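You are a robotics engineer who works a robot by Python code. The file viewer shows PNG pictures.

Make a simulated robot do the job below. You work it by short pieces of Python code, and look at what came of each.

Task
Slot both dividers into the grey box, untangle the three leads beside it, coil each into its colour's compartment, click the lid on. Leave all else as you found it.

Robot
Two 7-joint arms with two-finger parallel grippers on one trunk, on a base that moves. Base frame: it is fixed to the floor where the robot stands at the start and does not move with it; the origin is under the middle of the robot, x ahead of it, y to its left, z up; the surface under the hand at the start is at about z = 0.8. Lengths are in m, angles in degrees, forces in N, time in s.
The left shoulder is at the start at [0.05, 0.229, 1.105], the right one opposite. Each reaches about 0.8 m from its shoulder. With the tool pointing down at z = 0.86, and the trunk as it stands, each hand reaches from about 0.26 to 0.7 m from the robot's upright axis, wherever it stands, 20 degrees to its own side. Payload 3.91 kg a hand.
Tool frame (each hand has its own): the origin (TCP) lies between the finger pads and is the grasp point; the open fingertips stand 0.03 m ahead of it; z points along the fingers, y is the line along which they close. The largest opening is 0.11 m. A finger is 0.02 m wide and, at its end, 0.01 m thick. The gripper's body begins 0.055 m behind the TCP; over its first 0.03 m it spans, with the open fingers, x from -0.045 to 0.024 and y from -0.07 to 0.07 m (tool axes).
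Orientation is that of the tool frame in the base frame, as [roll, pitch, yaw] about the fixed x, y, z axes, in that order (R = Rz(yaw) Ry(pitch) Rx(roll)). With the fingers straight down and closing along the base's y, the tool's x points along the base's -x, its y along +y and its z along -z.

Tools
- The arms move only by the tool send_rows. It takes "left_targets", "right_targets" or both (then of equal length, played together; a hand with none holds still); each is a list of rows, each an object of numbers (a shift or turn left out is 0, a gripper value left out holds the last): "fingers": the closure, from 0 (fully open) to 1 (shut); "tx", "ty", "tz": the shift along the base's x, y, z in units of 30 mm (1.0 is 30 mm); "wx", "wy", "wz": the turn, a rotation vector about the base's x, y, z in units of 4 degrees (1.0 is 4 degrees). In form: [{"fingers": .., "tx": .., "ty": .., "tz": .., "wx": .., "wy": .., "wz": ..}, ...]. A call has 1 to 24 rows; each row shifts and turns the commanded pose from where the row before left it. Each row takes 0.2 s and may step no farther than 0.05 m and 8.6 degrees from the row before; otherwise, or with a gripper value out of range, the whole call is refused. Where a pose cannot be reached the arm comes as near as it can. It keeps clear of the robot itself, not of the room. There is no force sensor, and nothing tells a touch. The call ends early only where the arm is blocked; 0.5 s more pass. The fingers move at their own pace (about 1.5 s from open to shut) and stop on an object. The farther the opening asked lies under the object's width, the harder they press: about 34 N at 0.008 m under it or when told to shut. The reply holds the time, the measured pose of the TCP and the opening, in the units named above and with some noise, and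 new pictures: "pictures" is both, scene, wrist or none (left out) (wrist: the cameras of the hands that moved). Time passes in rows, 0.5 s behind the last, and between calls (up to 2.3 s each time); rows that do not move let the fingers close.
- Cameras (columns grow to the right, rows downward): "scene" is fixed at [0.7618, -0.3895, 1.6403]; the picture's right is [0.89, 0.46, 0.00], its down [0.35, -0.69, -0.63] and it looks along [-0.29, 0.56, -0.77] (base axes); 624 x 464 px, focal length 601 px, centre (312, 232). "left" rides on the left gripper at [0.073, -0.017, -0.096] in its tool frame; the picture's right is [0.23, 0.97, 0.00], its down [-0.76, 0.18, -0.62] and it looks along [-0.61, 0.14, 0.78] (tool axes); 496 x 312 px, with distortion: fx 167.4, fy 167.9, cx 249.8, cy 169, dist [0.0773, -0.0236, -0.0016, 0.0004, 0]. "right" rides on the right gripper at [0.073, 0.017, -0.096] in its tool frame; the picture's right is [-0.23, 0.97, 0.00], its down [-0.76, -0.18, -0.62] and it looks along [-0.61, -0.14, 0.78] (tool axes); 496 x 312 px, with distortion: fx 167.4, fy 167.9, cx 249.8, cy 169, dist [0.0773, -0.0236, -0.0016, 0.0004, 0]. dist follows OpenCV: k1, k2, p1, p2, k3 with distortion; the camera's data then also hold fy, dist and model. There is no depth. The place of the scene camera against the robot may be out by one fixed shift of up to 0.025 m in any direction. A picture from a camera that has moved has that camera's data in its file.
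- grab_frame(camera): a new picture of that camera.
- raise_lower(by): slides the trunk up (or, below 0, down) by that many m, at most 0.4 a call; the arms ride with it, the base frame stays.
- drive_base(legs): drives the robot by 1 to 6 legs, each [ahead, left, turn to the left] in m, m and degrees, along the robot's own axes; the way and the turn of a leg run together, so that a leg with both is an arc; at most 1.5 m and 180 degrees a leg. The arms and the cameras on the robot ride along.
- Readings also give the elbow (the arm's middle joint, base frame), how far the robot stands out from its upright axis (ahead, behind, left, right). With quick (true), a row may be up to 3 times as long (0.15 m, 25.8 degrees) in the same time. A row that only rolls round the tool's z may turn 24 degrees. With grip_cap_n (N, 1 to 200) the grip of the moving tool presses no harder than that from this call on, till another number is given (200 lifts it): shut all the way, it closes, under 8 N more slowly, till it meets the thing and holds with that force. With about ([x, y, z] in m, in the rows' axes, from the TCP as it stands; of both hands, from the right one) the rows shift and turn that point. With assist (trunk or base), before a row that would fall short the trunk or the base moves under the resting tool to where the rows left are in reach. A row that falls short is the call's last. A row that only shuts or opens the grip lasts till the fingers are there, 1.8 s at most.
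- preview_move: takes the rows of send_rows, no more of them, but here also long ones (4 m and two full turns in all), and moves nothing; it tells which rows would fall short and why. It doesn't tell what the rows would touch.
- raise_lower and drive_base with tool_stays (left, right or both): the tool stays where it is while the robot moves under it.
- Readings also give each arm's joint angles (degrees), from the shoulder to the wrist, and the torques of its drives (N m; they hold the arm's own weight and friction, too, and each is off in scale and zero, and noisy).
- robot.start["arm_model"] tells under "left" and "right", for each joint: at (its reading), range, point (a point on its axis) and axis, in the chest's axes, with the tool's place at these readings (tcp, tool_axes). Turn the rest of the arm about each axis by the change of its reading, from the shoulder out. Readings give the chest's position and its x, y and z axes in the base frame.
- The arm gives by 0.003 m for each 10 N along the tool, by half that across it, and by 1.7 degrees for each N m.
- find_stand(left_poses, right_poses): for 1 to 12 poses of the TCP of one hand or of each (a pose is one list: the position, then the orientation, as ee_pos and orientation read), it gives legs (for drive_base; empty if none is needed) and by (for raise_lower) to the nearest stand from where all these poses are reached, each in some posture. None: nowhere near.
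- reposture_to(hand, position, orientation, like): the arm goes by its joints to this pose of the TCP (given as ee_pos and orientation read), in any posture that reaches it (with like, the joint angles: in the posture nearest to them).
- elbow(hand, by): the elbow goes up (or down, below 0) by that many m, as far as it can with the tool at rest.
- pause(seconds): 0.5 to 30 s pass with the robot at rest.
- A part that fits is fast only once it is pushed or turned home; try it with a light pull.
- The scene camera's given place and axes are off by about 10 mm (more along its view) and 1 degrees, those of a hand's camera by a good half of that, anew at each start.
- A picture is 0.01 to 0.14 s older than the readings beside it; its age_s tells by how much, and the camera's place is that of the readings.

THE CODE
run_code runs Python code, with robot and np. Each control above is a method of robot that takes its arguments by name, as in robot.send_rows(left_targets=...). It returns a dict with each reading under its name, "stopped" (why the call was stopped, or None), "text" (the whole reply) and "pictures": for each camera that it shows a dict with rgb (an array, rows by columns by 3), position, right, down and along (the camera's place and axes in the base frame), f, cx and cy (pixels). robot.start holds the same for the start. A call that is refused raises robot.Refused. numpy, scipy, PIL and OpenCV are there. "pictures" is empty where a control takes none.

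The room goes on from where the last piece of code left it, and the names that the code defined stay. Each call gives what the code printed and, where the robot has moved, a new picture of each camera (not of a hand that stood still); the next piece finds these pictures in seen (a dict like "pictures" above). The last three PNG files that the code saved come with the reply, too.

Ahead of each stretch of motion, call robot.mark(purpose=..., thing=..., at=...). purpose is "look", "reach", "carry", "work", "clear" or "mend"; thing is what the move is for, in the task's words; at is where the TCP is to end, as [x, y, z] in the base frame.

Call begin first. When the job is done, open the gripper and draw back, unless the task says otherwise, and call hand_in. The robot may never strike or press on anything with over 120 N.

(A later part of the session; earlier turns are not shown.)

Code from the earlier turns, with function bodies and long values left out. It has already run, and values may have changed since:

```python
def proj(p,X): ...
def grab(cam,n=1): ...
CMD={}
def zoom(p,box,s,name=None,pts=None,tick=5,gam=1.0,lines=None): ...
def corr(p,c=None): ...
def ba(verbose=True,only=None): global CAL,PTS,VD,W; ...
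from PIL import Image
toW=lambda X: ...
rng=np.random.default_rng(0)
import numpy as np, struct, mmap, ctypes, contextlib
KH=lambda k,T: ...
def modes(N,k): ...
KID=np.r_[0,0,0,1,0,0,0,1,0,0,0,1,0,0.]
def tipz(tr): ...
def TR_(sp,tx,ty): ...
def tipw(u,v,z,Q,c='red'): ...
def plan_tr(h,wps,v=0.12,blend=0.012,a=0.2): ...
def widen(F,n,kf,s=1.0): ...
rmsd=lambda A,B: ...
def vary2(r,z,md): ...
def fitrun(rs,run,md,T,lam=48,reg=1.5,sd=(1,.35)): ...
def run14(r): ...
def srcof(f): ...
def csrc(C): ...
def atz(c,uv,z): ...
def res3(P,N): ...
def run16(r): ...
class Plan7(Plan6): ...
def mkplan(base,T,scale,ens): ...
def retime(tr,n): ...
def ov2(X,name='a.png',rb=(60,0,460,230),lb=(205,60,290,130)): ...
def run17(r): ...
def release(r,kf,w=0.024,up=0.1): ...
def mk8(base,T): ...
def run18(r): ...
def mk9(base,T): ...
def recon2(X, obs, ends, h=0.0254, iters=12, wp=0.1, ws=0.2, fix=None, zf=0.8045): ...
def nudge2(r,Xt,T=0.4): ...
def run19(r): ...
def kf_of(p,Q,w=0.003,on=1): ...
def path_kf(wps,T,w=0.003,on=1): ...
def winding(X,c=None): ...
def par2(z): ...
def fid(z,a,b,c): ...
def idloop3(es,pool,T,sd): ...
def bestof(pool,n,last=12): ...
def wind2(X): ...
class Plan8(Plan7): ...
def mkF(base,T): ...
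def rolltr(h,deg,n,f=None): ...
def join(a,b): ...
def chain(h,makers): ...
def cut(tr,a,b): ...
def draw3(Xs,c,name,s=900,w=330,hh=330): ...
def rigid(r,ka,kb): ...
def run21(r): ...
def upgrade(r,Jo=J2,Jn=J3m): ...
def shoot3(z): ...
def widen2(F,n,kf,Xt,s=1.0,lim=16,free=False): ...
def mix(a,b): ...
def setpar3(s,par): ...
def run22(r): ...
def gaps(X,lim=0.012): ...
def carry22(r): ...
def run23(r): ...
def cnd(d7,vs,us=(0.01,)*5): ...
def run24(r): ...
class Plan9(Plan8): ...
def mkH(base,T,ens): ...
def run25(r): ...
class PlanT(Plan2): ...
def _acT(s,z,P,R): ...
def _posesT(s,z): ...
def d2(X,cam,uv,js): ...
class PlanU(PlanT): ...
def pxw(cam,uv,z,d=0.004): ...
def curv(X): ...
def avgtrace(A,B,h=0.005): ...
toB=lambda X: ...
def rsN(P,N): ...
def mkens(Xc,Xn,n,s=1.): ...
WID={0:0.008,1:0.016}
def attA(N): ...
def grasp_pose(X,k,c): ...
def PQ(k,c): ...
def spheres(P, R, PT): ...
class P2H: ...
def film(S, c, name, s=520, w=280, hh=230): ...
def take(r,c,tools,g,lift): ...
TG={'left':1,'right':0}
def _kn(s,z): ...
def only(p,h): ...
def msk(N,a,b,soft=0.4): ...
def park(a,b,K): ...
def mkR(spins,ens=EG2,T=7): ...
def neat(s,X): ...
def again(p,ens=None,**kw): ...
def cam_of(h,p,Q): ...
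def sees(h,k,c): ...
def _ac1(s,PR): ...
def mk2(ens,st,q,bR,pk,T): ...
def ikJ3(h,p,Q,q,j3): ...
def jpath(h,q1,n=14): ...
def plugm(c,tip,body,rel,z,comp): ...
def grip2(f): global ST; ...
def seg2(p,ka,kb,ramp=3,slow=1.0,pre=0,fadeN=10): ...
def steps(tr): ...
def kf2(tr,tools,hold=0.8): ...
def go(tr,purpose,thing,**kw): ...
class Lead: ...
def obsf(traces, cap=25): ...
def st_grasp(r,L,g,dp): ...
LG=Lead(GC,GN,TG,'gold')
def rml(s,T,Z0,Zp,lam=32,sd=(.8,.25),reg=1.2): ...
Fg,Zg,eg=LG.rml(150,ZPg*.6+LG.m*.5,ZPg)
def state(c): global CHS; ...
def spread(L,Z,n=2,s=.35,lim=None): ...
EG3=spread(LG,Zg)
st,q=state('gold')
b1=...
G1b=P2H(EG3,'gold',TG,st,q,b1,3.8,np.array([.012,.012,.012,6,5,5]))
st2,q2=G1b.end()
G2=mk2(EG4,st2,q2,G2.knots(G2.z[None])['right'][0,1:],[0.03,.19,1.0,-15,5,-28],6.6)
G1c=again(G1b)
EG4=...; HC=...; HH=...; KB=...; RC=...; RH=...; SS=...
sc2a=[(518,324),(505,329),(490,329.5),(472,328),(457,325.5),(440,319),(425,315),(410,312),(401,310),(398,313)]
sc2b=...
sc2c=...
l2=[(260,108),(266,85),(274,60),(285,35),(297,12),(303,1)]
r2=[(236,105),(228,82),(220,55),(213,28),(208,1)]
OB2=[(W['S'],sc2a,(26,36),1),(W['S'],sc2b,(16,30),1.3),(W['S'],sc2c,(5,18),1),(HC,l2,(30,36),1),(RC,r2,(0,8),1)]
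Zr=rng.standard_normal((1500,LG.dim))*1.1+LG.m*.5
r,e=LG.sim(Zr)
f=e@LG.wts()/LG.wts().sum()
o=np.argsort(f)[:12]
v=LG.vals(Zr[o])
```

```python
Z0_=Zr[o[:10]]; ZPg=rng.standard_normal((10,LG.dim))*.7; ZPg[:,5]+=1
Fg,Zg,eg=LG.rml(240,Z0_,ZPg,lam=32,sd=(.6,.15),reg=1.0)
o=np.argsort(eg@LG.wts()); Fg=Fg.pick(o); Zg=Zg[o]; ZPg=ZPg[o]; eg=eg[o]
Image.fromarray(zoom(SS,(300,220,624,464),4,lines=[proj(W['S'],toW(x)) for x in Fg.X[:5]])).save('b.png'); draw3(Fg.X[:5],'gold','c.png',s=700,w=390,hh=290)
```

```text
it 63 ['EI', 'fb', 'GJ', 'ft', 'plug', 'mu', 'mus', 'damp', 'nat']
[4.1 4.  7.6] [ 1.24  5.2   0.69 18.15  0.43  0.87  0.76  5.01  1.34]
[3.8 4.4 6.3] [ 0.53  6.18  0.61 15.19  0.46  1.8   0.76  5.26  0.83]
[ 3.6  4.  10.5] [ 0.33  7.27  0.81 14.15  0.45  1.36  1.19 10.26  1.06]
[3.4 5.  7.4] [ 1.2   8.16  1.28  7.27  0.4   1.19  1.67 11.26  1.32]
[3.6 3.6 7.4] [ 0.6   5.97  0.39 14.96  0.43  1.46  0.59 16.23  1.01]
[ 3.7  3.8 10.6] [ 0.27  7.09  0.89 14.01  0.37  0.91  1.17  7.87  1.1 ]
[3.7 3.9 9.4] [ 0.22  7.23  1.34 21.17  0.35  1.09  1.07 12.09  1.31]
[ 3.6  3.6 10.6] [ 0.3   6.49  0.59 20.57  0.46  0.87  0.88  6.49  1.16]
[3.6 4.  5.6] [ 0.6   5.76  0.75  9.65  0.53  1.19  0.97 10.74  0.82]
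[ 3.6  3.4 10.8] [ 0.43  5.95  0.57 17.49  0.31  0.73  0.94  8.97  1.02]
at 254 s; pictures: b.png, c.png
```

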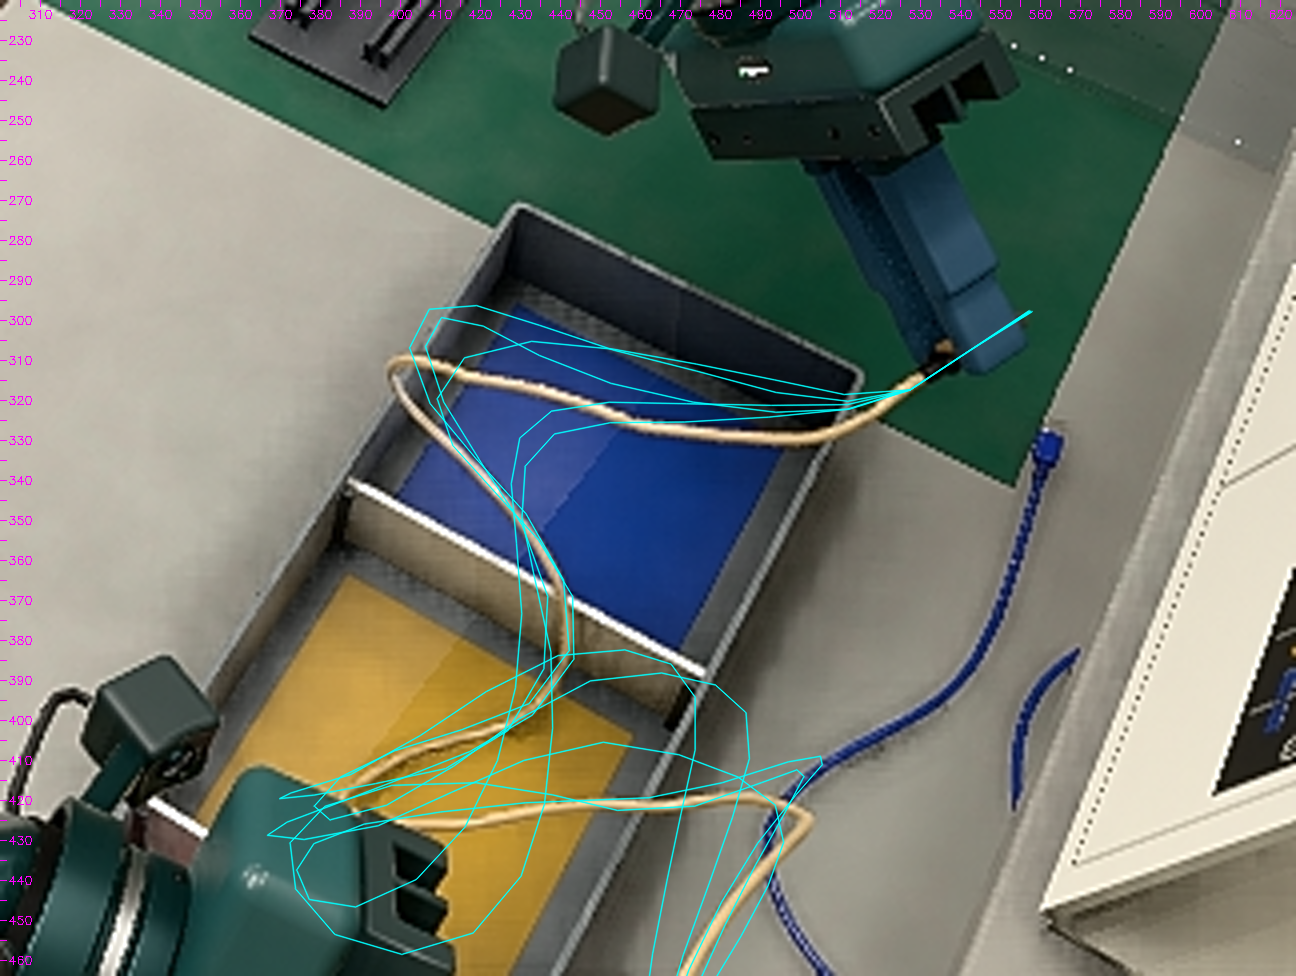

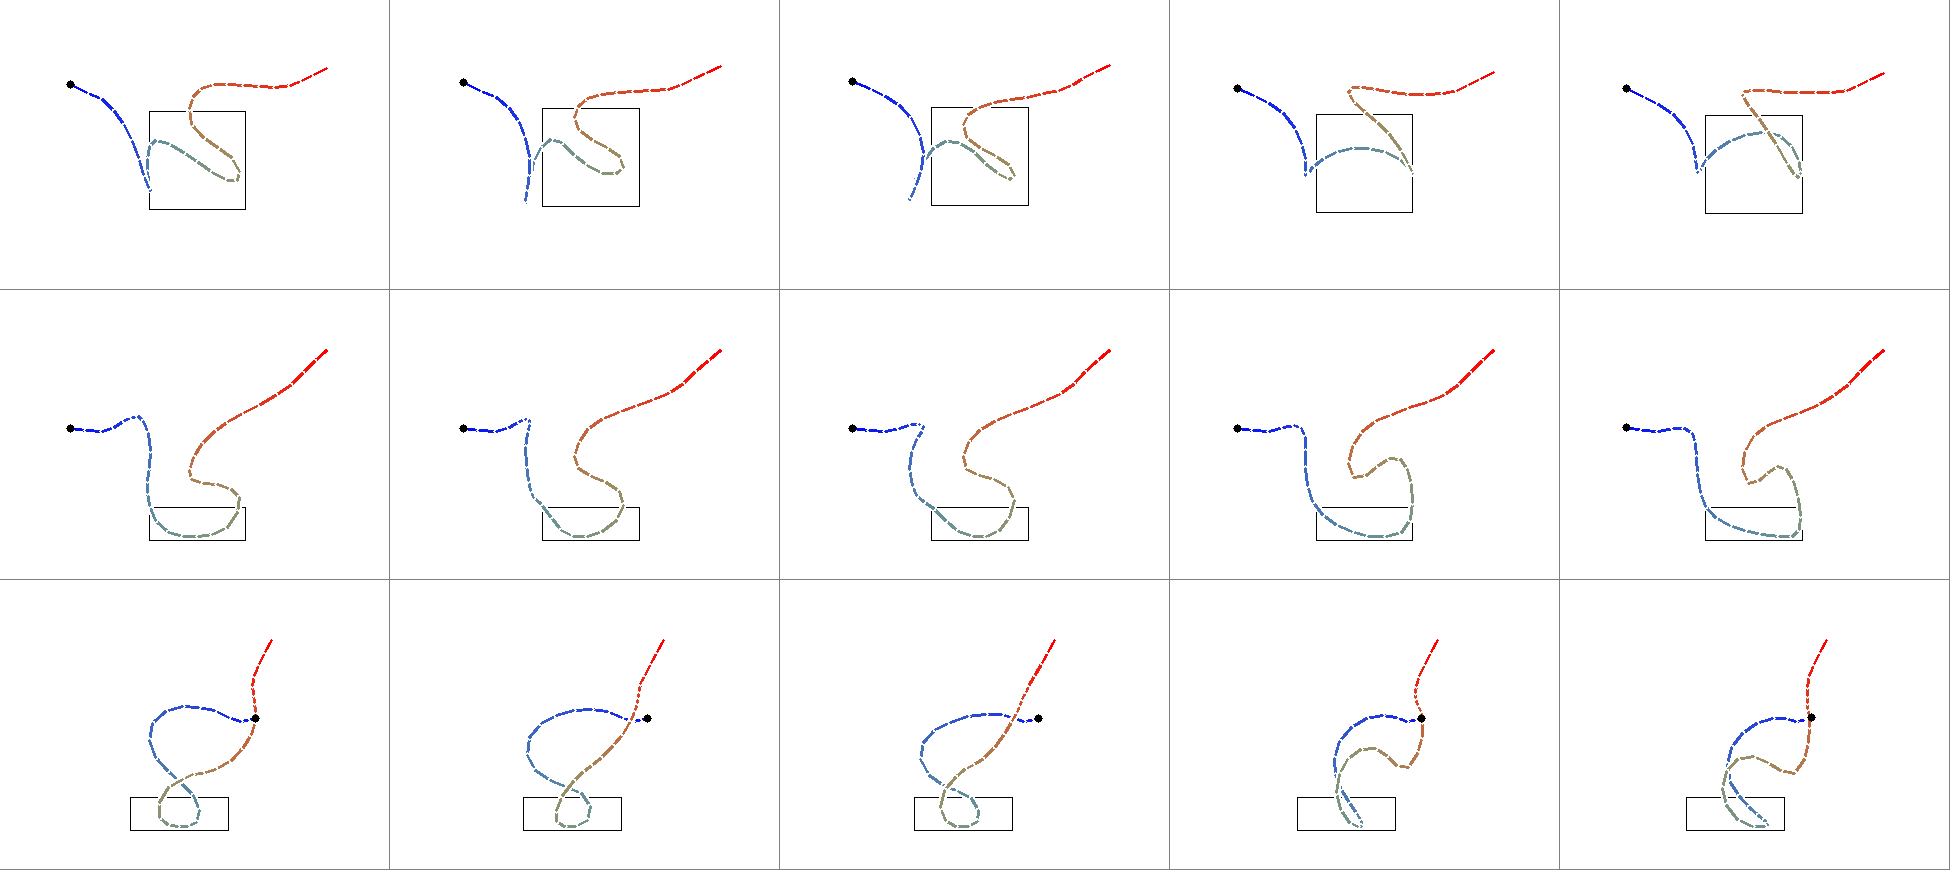

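```python
def holdK(tools,T=.6):
    K=[KH(KID,T)]*2
    for h,k in tools.items(): K[k]=KH(kf_of(CMD[h][0],CMD[h][1],WID[k],1),T)
    return K
def widenH(F,n,tools,s=1.,mu=None,Xt=None):
    r=F.pick(np.arange(n)%len(F.S)); sg=np.array([.25,.15,0,.3,.4,0,0,.25,.2,.3,.3,.5,.4])*s; par=r.par*np.exp(sg*rng.standard_normal((n,13)))
    if mu: par[:,8]=rng.uniform(*mu,n)
    r.setpar(par); r.n('off')[:,-2:]=0.2; k=14; r.n('Oi')[:,:r.N-1,0]+=0.04*s*rng.standard_normal((n,k))@modes(r.N,k); r.n('Oi')[:,:r.N-1,1]+=0.02*s*rng.standard_normal((n,k))@modes(r.N,k); r.run(*holdK(tools)); return r
EG5=widenH(Fg.pick([0,0,1,1,2,3]),48,TG,1,(0.8,1.5)); e=obsf(OB2)(EG5.X); print(e.round()); EG5=EG5.pick(np.argsort(e)[:36])
st,q=state('gold')
b1={'left':np.array([[0.03,.19,1.07,66,42,-15],[-.02,.18,1.10,70,35,-12],[0.03,.17,1.06,60,42,-15],[0.078,.17,.99,50,50,-19]]),'right':np.array([[0.05,-.20,1.13,-46,60,12],[0.0,-.20,1.15,-48,50,8],[0.05,-.2,1.12,-44,58,8],[0.11,-.2,1.07,-38,68,10]])}
G1d=P2H(EG5,'gold',TG,st,q,b1,5.2,np.array([.015,.015,.012,8,7,7])); G1d.mask=msk(37,17,25); G1d.wr=(17,26); G1d.wmin=.55; G1d.wneat=2; G1d.dmax=.64
G1d.show(); G1d.opt(170,64,3); film(G1d.S[:,0,:3],'gold','a.png'); print(G1d.lc.round(1))
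```

```text
[10. 11.  8.  8. 10.  8. 10.  6.  8.  8.  8.  8.  7.  6.  8.  8. 10.  8.  8. 10.  8.  7. 10.  8.  7. 10.  8.  9. 10.  8. 10. 10.  8. 11.  8.  8.  8. 10.  8.  8.  7.  8.  7.  9.  6.  7.  7.  8.]
f 3.90 arm 0.15 out [0 2 2 3 2 1 0 3 2 2 4 3 2 2 1 3 4 2 1 5 4 3 4 2] wind [ 0.5  0.1  0.3  0.3 -0.4 -0.3 -0.6  0.3  0.3  0.2  0.4 -0.5] turn [ 0.5 -0.2 -0.1 -0.2 -0.3 -0.1 -0.1 -0.2 -0.2 -0.2  0.3 -0.7]
left E 0.0000 cl 0.025 qend [ 50.  44. -66.  91.  35. -37. 113.]
[[  0.078   0.169   0.974  56.     49.    -19.   ]
 [  0.03    0.19    1.07   66.     42.    -15.   ]
 [ -0.02    0.18    1.1    70.     35.    -12.   ]
 [  0.03    0.17    1.06   60.     42.    -15.   ]
 [  0.078   0.17    0.99   50.     50.    -19.   ]]
right E 0.0000 cl 0.018 qend [ 55.  40. -66.  94.   6. -45. 106.]
[[  0.097  -0.181   1.071 -44.     73.     17.   ]
 [  0.05   -0.2     1.13  -46.     60.     12.   ]
 [  0.     -0.2     1.15  -48.     50.      8.   ]
 [  0.05   -0.2     1.12  -44.     58.      8.   ]
 [  0.11   -0.2     1.07  -38.     68.     10.   ]]
gap 0.196
it 98 med 3.22 -> 1.13
f 1.49 arm 0.29 out [0 1 0 0 0 0 0 0 1 2 0 0 0 0 0 0 1 0 0 0 0 0 2 1] wind [ 0.6 -0.4  0.6  0.6  0.5  0.6  0.6  0.6 -0.2  0.3  0.5  0.5] turn [ 0.5 -0.3  0.5  0.5  0.5  0.5  0.6  0.6  0.9 -0.1  0.5  0.5]
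left E 0.0002 cl 0.018 qend [ 57.  24. -82.  57.  36. -12. 105.]
[[  0.078   0.169   0.974  56.     49.    -19.   ]
 [  0.023   0.273   1.085  65.     37.    -23.   ]
 [ -0.002   0.245   1.097  81.     54.    -15.   ]
 [  0.008   0.167   1.088  69.     51.    -28.   ]
 [  0.14    0.088   0.914  36.     52.    -28.   ]]
right E 0.0001 cl 0.006 qend [ 49.  34. -64.  81. -21. -34. 115.]
[[  0.097  -0.181   1.071 -44.     73.     17.   ]
 [  0.019  -0.177   1.139 -62.     57.    -15.   ]
 [  0.008  -0.136   1.136 -35.     71.     14.   ]
 [  0.133  -0.144   1.034 -34.     93.     -0.   ]
 [  0.146  -0.211   1.047 -31.     80.      9.   ]]
gap 0.158
[[0.6 5.5 0.  0.1 0.  0.1 1.4 0.1 3.8 3.6 0.4 0.5 0.2 0.1 0.1 0.  1.4 0.7 0.  5.3 0.1 0.1 3.7 3.7 0.2 1.2 0.  0.5 0.2 0.1 0.2 0.  5.8 0.1 0.  3.5]]
at 254 s; pictures: a.png
```

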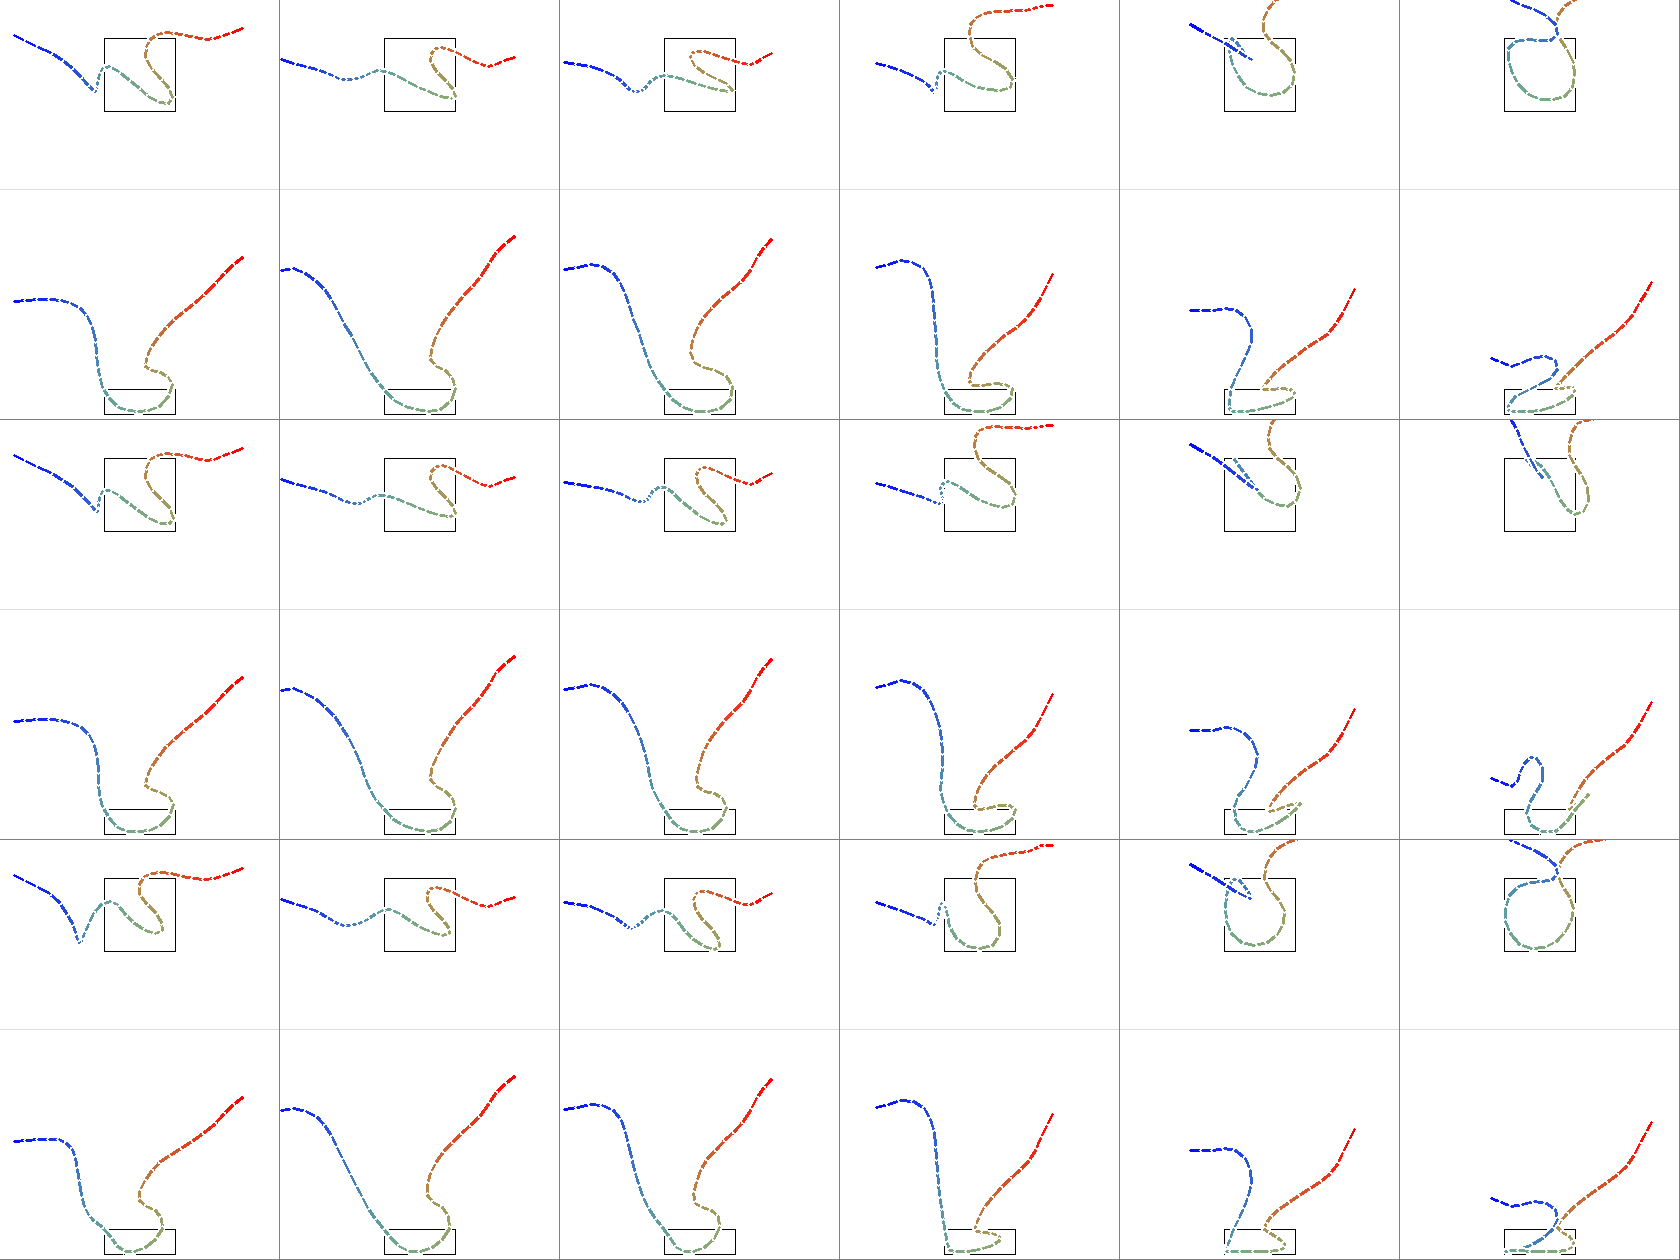

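```python
b1={'left':np.array([[0.02,.23,1.12,68,42,-15],[-.05,.21,1.125,72,42,-14],[-0.02,.18,1.085,66,48,-18],[0.08,.16,1.03,55,52,-22],[0.10,.14,.96,42,52,-25]]),'right':np.array([[0.02,-.22,1.17,-48,58,8],[-0.05,-.21,1.17,-46,58,8],[-0.01,-.19,1.13,-42,66,8],[0.10,-.19,1.08,-38,74,8],[0.13,-.2,1.05,-34,76,9]])}
G1e=P2H(EG5,'gold',TG,st,q,b1,6.0,np.array([.012,.012,.01,7,6,6])); G1e.mask=msk(37,17,25); G1e.wr=(17,26); G1e.wmin=.55; G1e.wneat=2; G1e.dmax=.64
G1e.show(); film(G1e.S[:,0,:3],'gold','b.png'); G1e.opt(200,64,3,(1,.5)); film(G1e.S[:,0,:3],'gold','a.png'); print(G1e.lc.round(1))
```

```text
f 3.65 arm 0.24 out [0 0 0 2 2 0 0 2 1 2 9 9 2 2 1 4 9 0 0 9 9 9 9 3] wind [ 0.5  0.5  0.6  0.1  0.3 -0.4  0.6  0.3  0.3  0.3  0.3  0.3] turn [ 0.2  0.5  0.5 -0.3  0.1 -0.   0.6 -0.1  0.8 -0.2  0.3  0.3]
left E 0.0001 cl 0.006 qend [ 52.  38. -71.  80.  33. -25. 108.]
[[  0.078   0.169   0.974  56.     49.    -19.   ]
 [  0.02    0.23    1.12   68.     42.    -15.   ]
 [ -0.05    0.21    1.125  72.     42.    -14.   ]
 [ -0.02    0.18    1.085  66.     48.    -18.   ]
 [  0.08    0.16    1.03   55.     52.    -22.   ]
 [  0.1     0.14    0.96   42.     52.    -25.   ]]
right E 0.0003 cl 0.019 qend [ 51.  36. -67.  86. -13. -39. 114.]
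[[  0.097  -0.181   1.071 -44.     73.     17.   ]
 [  0.02   -0.22    1.17  -48.     58.      8.   ]
 [ -0.05   -0.21    1.17  -46.     58.      8.   ]
 [ -0.01   -0.19    1.13  -42.     66.      8.   ]
 [  0.1    -0.19    1.08  -38.     74.      8.   ]
 [  0.13   -0.2     1.05  -34.     76.      9.   ]]
gap 0.195
it 121 med 4.00 -> 0.70
f 0.79 arm 0.26 out [0 0 0 0 0 1 0 0 0 0 0 0 0 0 0 0 1 0 0 0 0 0 0 0] wind [0.6 0.6 0.5 0.6 0.6 0.4 0.5 0.5 0.5 0.5 0.6 0.5] turn [ 0.5  0.5  0.5  0.5  0.5 -0.   0.5  0.6  0.3  0.5  0.5  0.4]
left E 0.0001 cl 0.031 qend [ 34.  23. -49.  77.   3. -26. 131.]
[[  0.078   0.169   0.974  56.     49.    -19.   ]
 [ -0.012   0.203   1.121  74.     36.    -30.   ]
 [ -0.027   0.214   1.122  70.     38.    -23.   ]
 [ -0.027   0.196   1.12   54.     42.    -22.   ]
 [  0.011   0.149   1.092  61.     59.    -37.   ]
 [  0.099   0.09    0.935  65.     62.    -22.   ]]
right E 0.0001 cl 0.019 qend [ 40.  17. -54.  69. -58. -45. 158.]
[[  0.097  -0.181   1.071 -44.     73.     17.   ]
 [  0.     -0.218   1.163 -27.     65.     23.   ]
 [ -0.012  -0.25    1.172 -45.     60.      7.   ]
 [  0.015  -0.161   1.087 -63.     74.      9.   ]
 [  0.08   -0.146   1.035 -55.     90.      2.   ]
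 [  0.149  -0.169   1.033 -70.     93.     -9.   ]]
gap 0.072
[[0.1 0.  0.  0.  0.  3.3 0.2 0.2 1.2 0.  0.5 0.9 0.1 0.  0.  0.1 1.4 0.1 0.  0.2 0.9 0.2 1.4 0.  0.1 0.1 0.  0.1 0.  0.1 0.1 0.  1.5 0.  5.7 0. ]]
at 254 s; pictures: b.png, a.png
```

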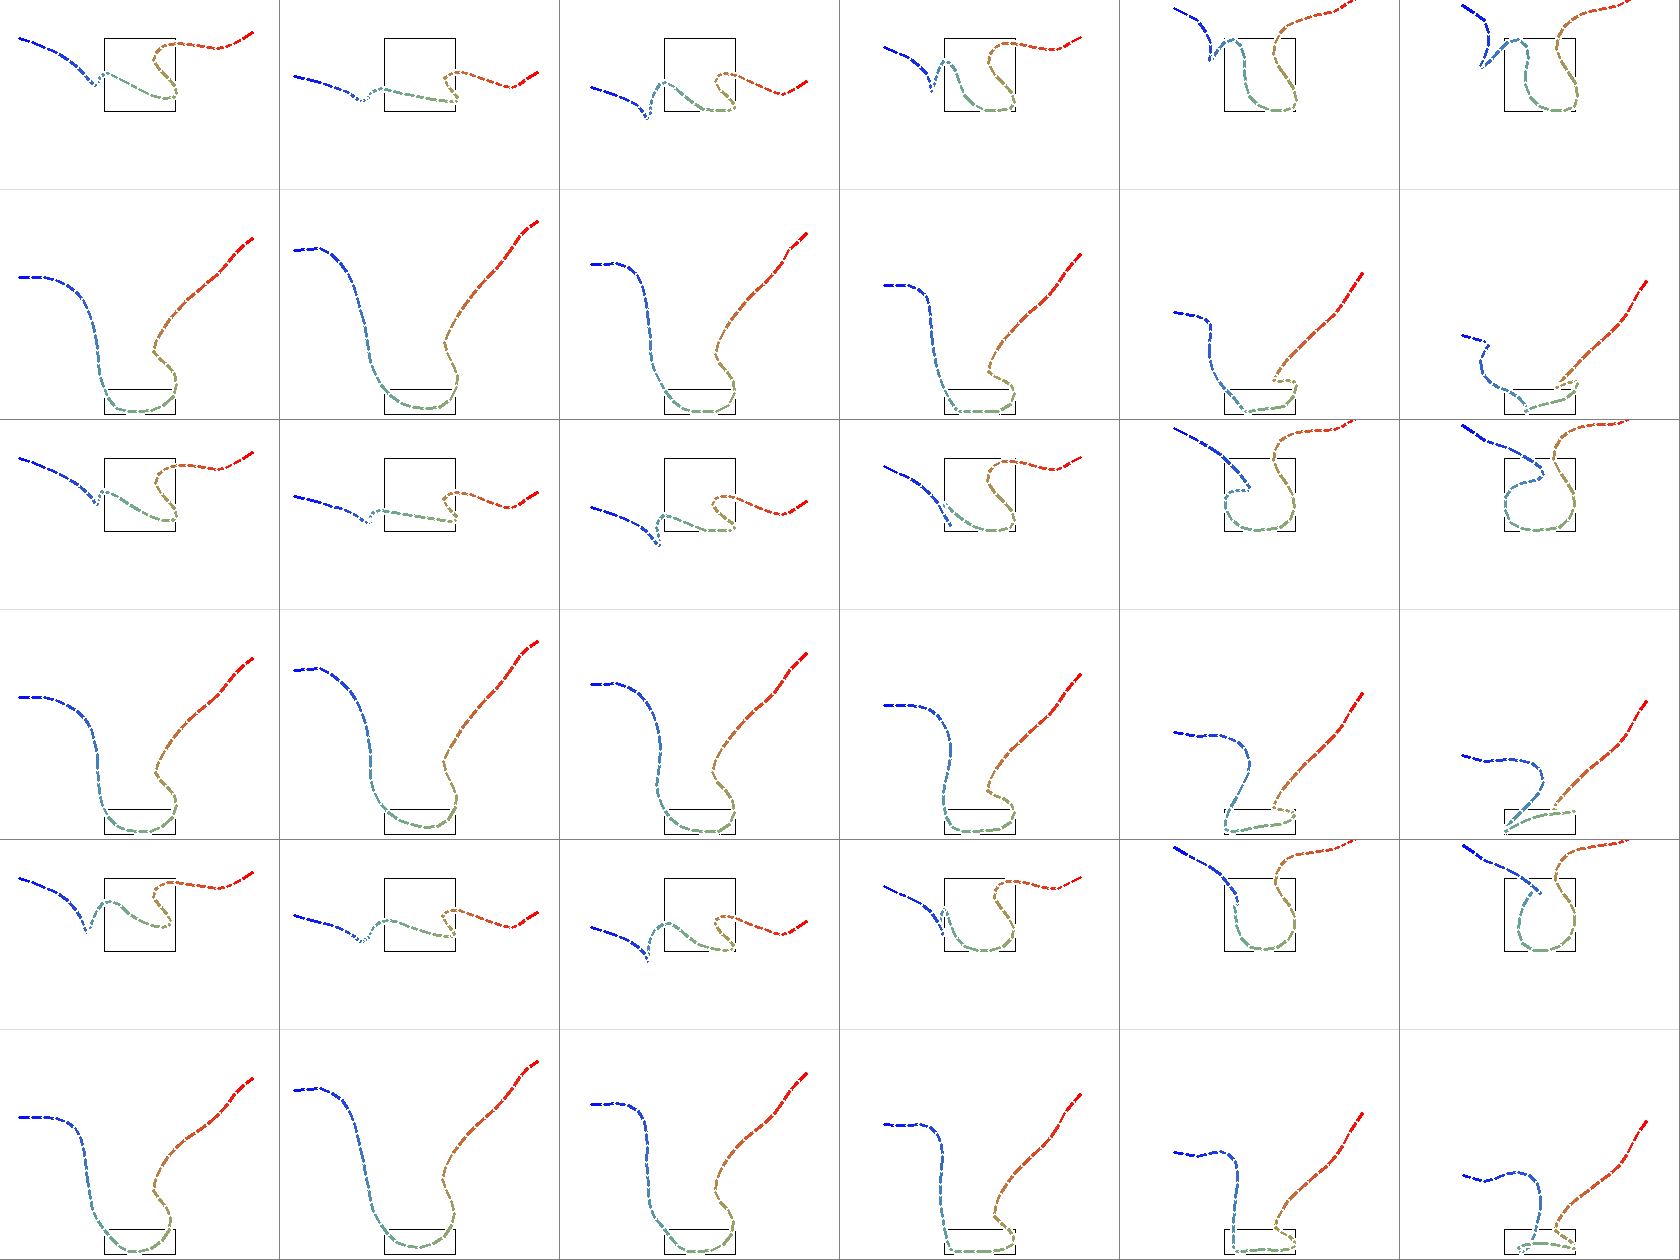

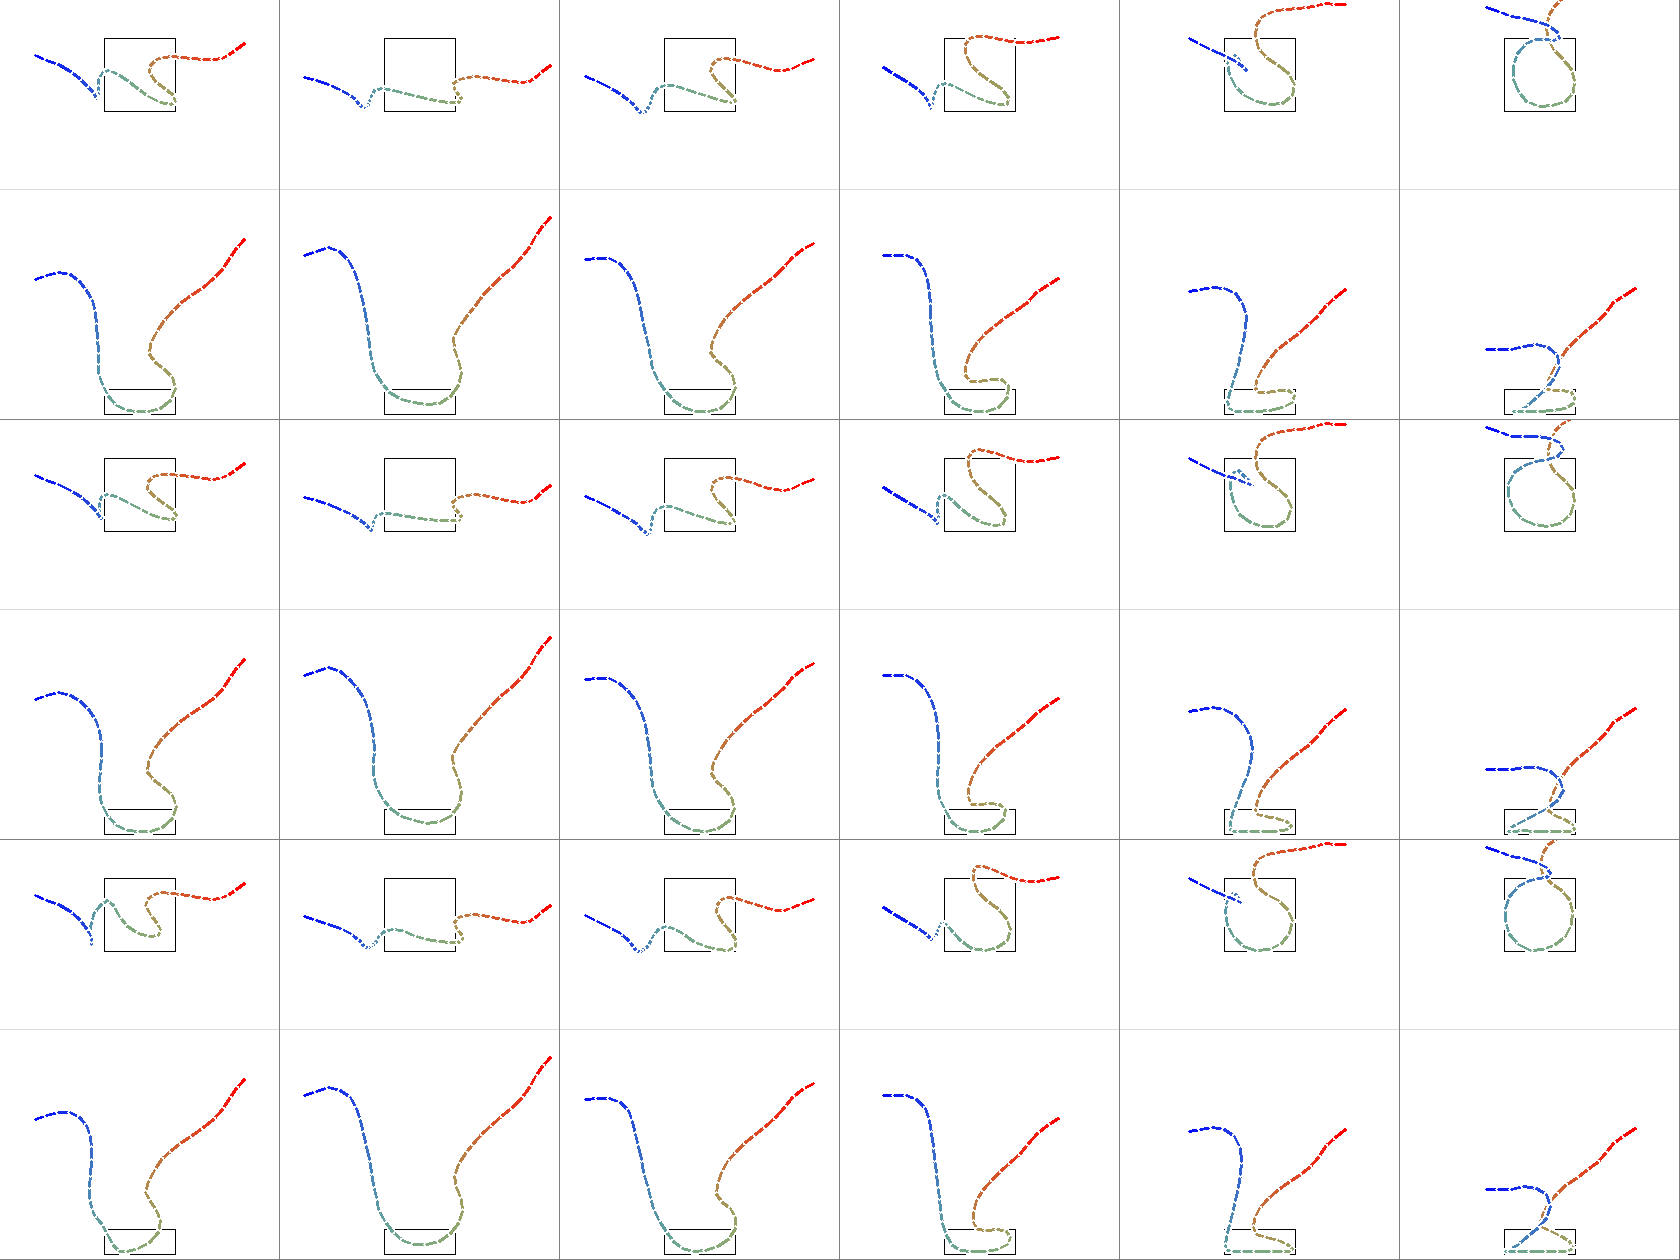

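```python
def snap(X=None,box=(300,220,624,464),s=5,hb=True):
    global SS,HH,HC,RH,RC
    SS=grab('scene',3); HH=grab('left',2); HC=corr(HH); RH=grab('right',2); RC=corr(RH)
    Image.fromarray(zoom(SS,box,s,gam=.8)).save('a.png')
    if X is not None: Image.fromarray(zoom(SS,box,s-2,lines=[proj(W['S'],toW(x)) for x in X[:10]])).save('b.png')
    if hb: Image.fromarray(np.hstack([zoom(HH,(130,0,380,170),4,gam=.8),zoom(RH,(130,0,375,170),4,gam=.8)])).save('c.png')
tr=seg2(G1e,0,46,slow=1.0); KC=kf2(tr,TG); EG6=EG5.pick(range(len(EG5.S))); EG6.run(*KC)
if go(tr,'mend','gold lead (lift the stuck bend)'): snap(EG6.X,(260,140,624,464),4)
```

```text
13 rows: every row is in reach
{'left': (np.float64(0.037), np.float64(6.3), 13), 'right': (np.float64(0.028), np.float64(3.9), 13)}
t 256.9 stopped None
left [0.7208, 0.1765, 1.1232] [-137.0, -14.2, -113.7] open 0.0148 err mm [-1.3  0.4 -1.9] deg [0.1 0.  0.1]
   J [61.9, 68.1, -60.9, 116.3, 71.0, -53.2, 126.1] T [10.08, 3.95, 7.04, 0.9, -0.26, 0.55, 0.07] elb [0.4116, 0.4817, 1.2264]
right [0.6871, -0.2913, 1.1801] [129.3, 38.7, 119.5] open 0.0082 err mm [ 0.7 -0.7  1.7] deg [ 0.1  0.1 -0.2]
   J [66.8, 63.7, -64.7, 126.7, 34.4, -63.4, 104.3] T [8.02, 1.9, 8.74, -0.39, -1.06, 0.92, 0.07] elb [0.332, -0.5265, 1.2269]
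at 257 s; pictures: scene, right, left, a.png, b.png, c.png
```

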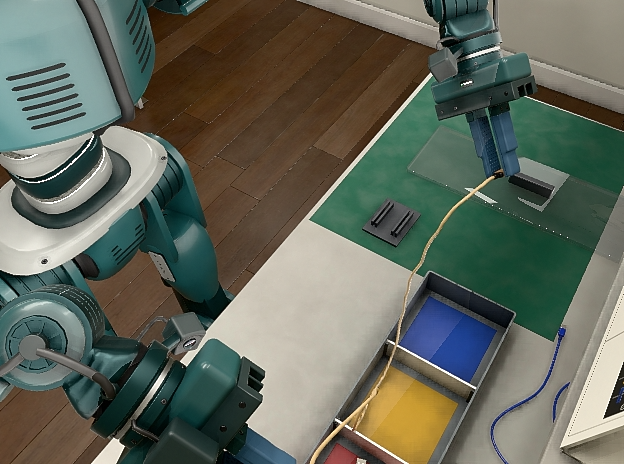

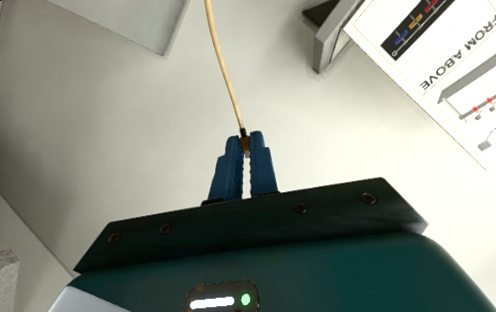

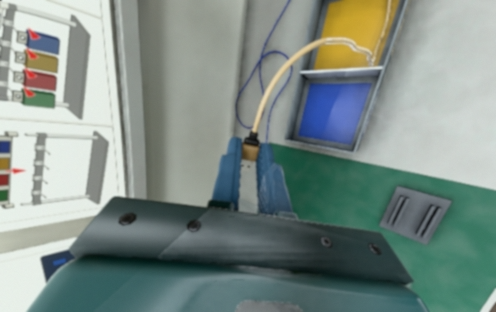

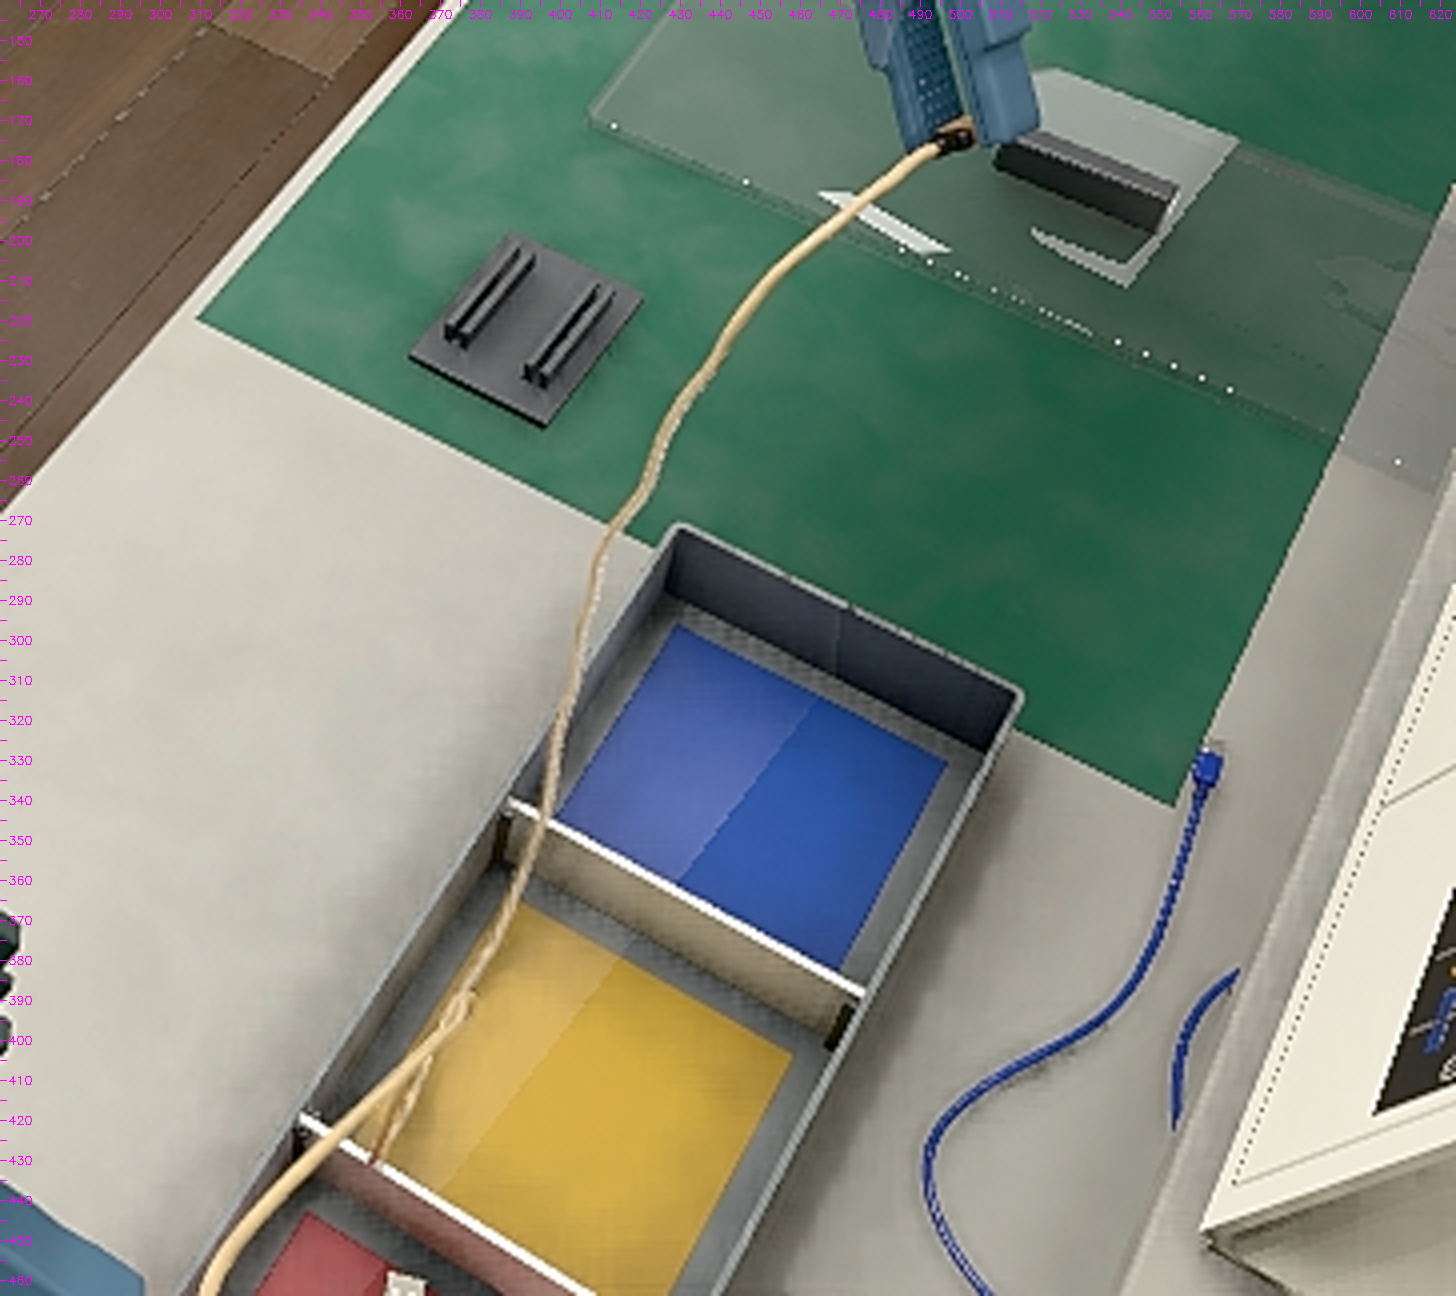

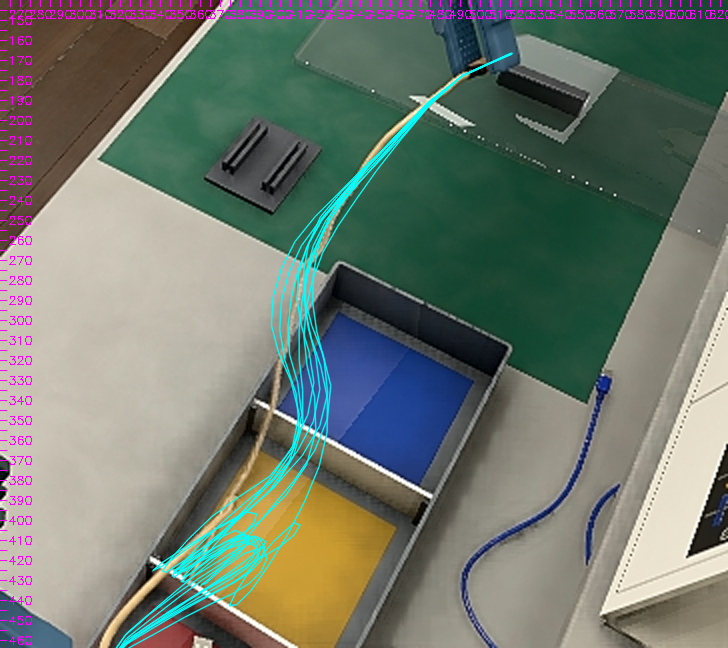

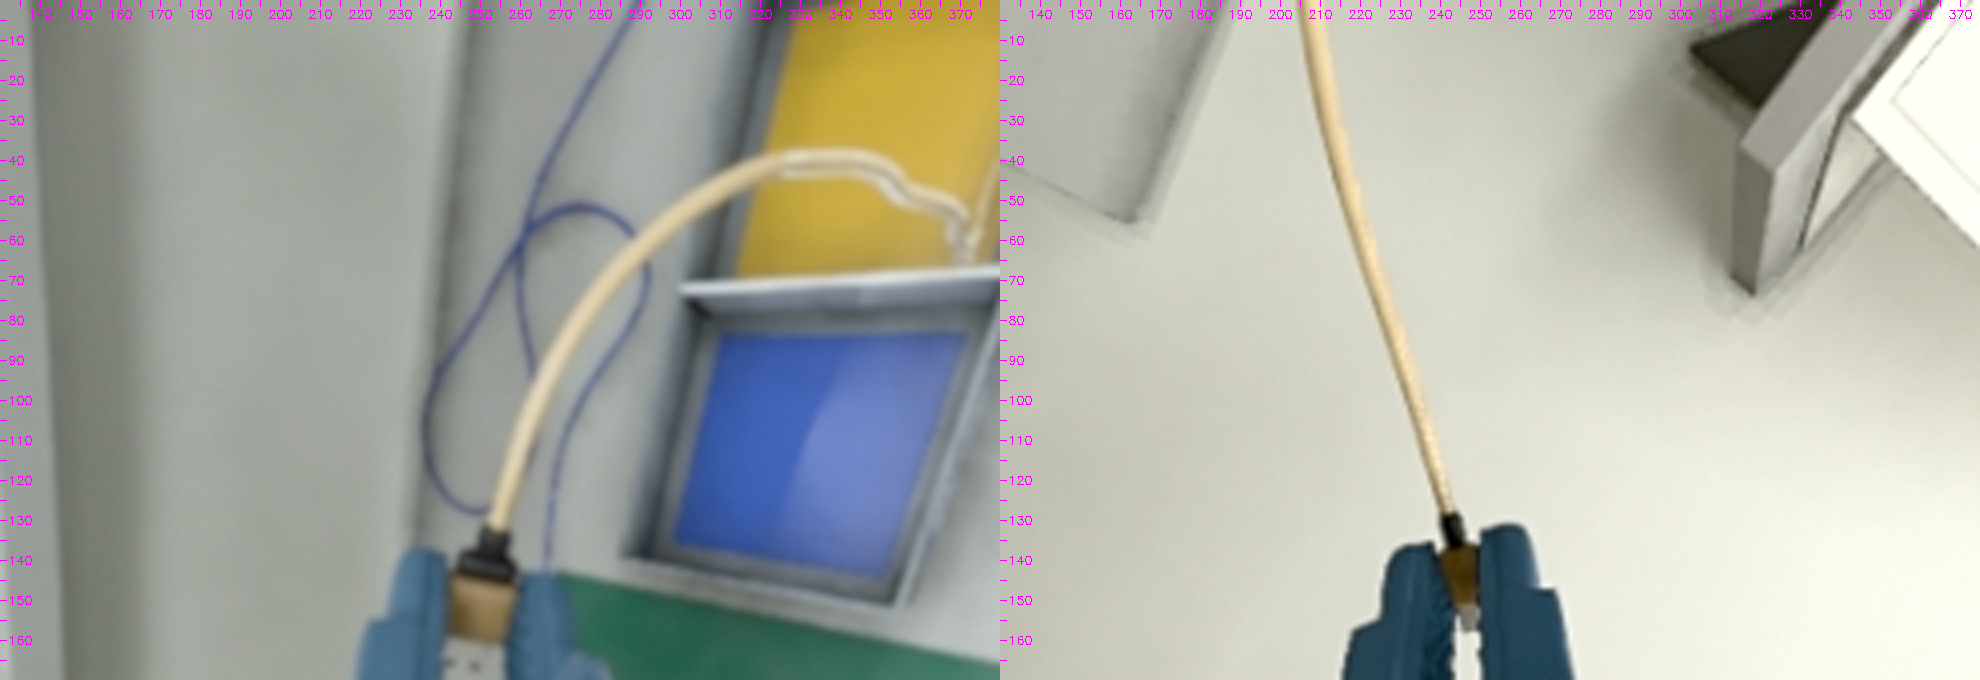

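```python
SS=grab('scene',3); HH=grab('left',4); HC=corr(HH)
Image.fromarray(zoom(SS,(295,250,440,464),6,gam=.9)).save('a.png'); Image.fromarray(zoom(HH,(290,0,420,100),12,gam=1.1)).save('b.png')
```

```text
at 257 s; pictures: a.png, b.png
```

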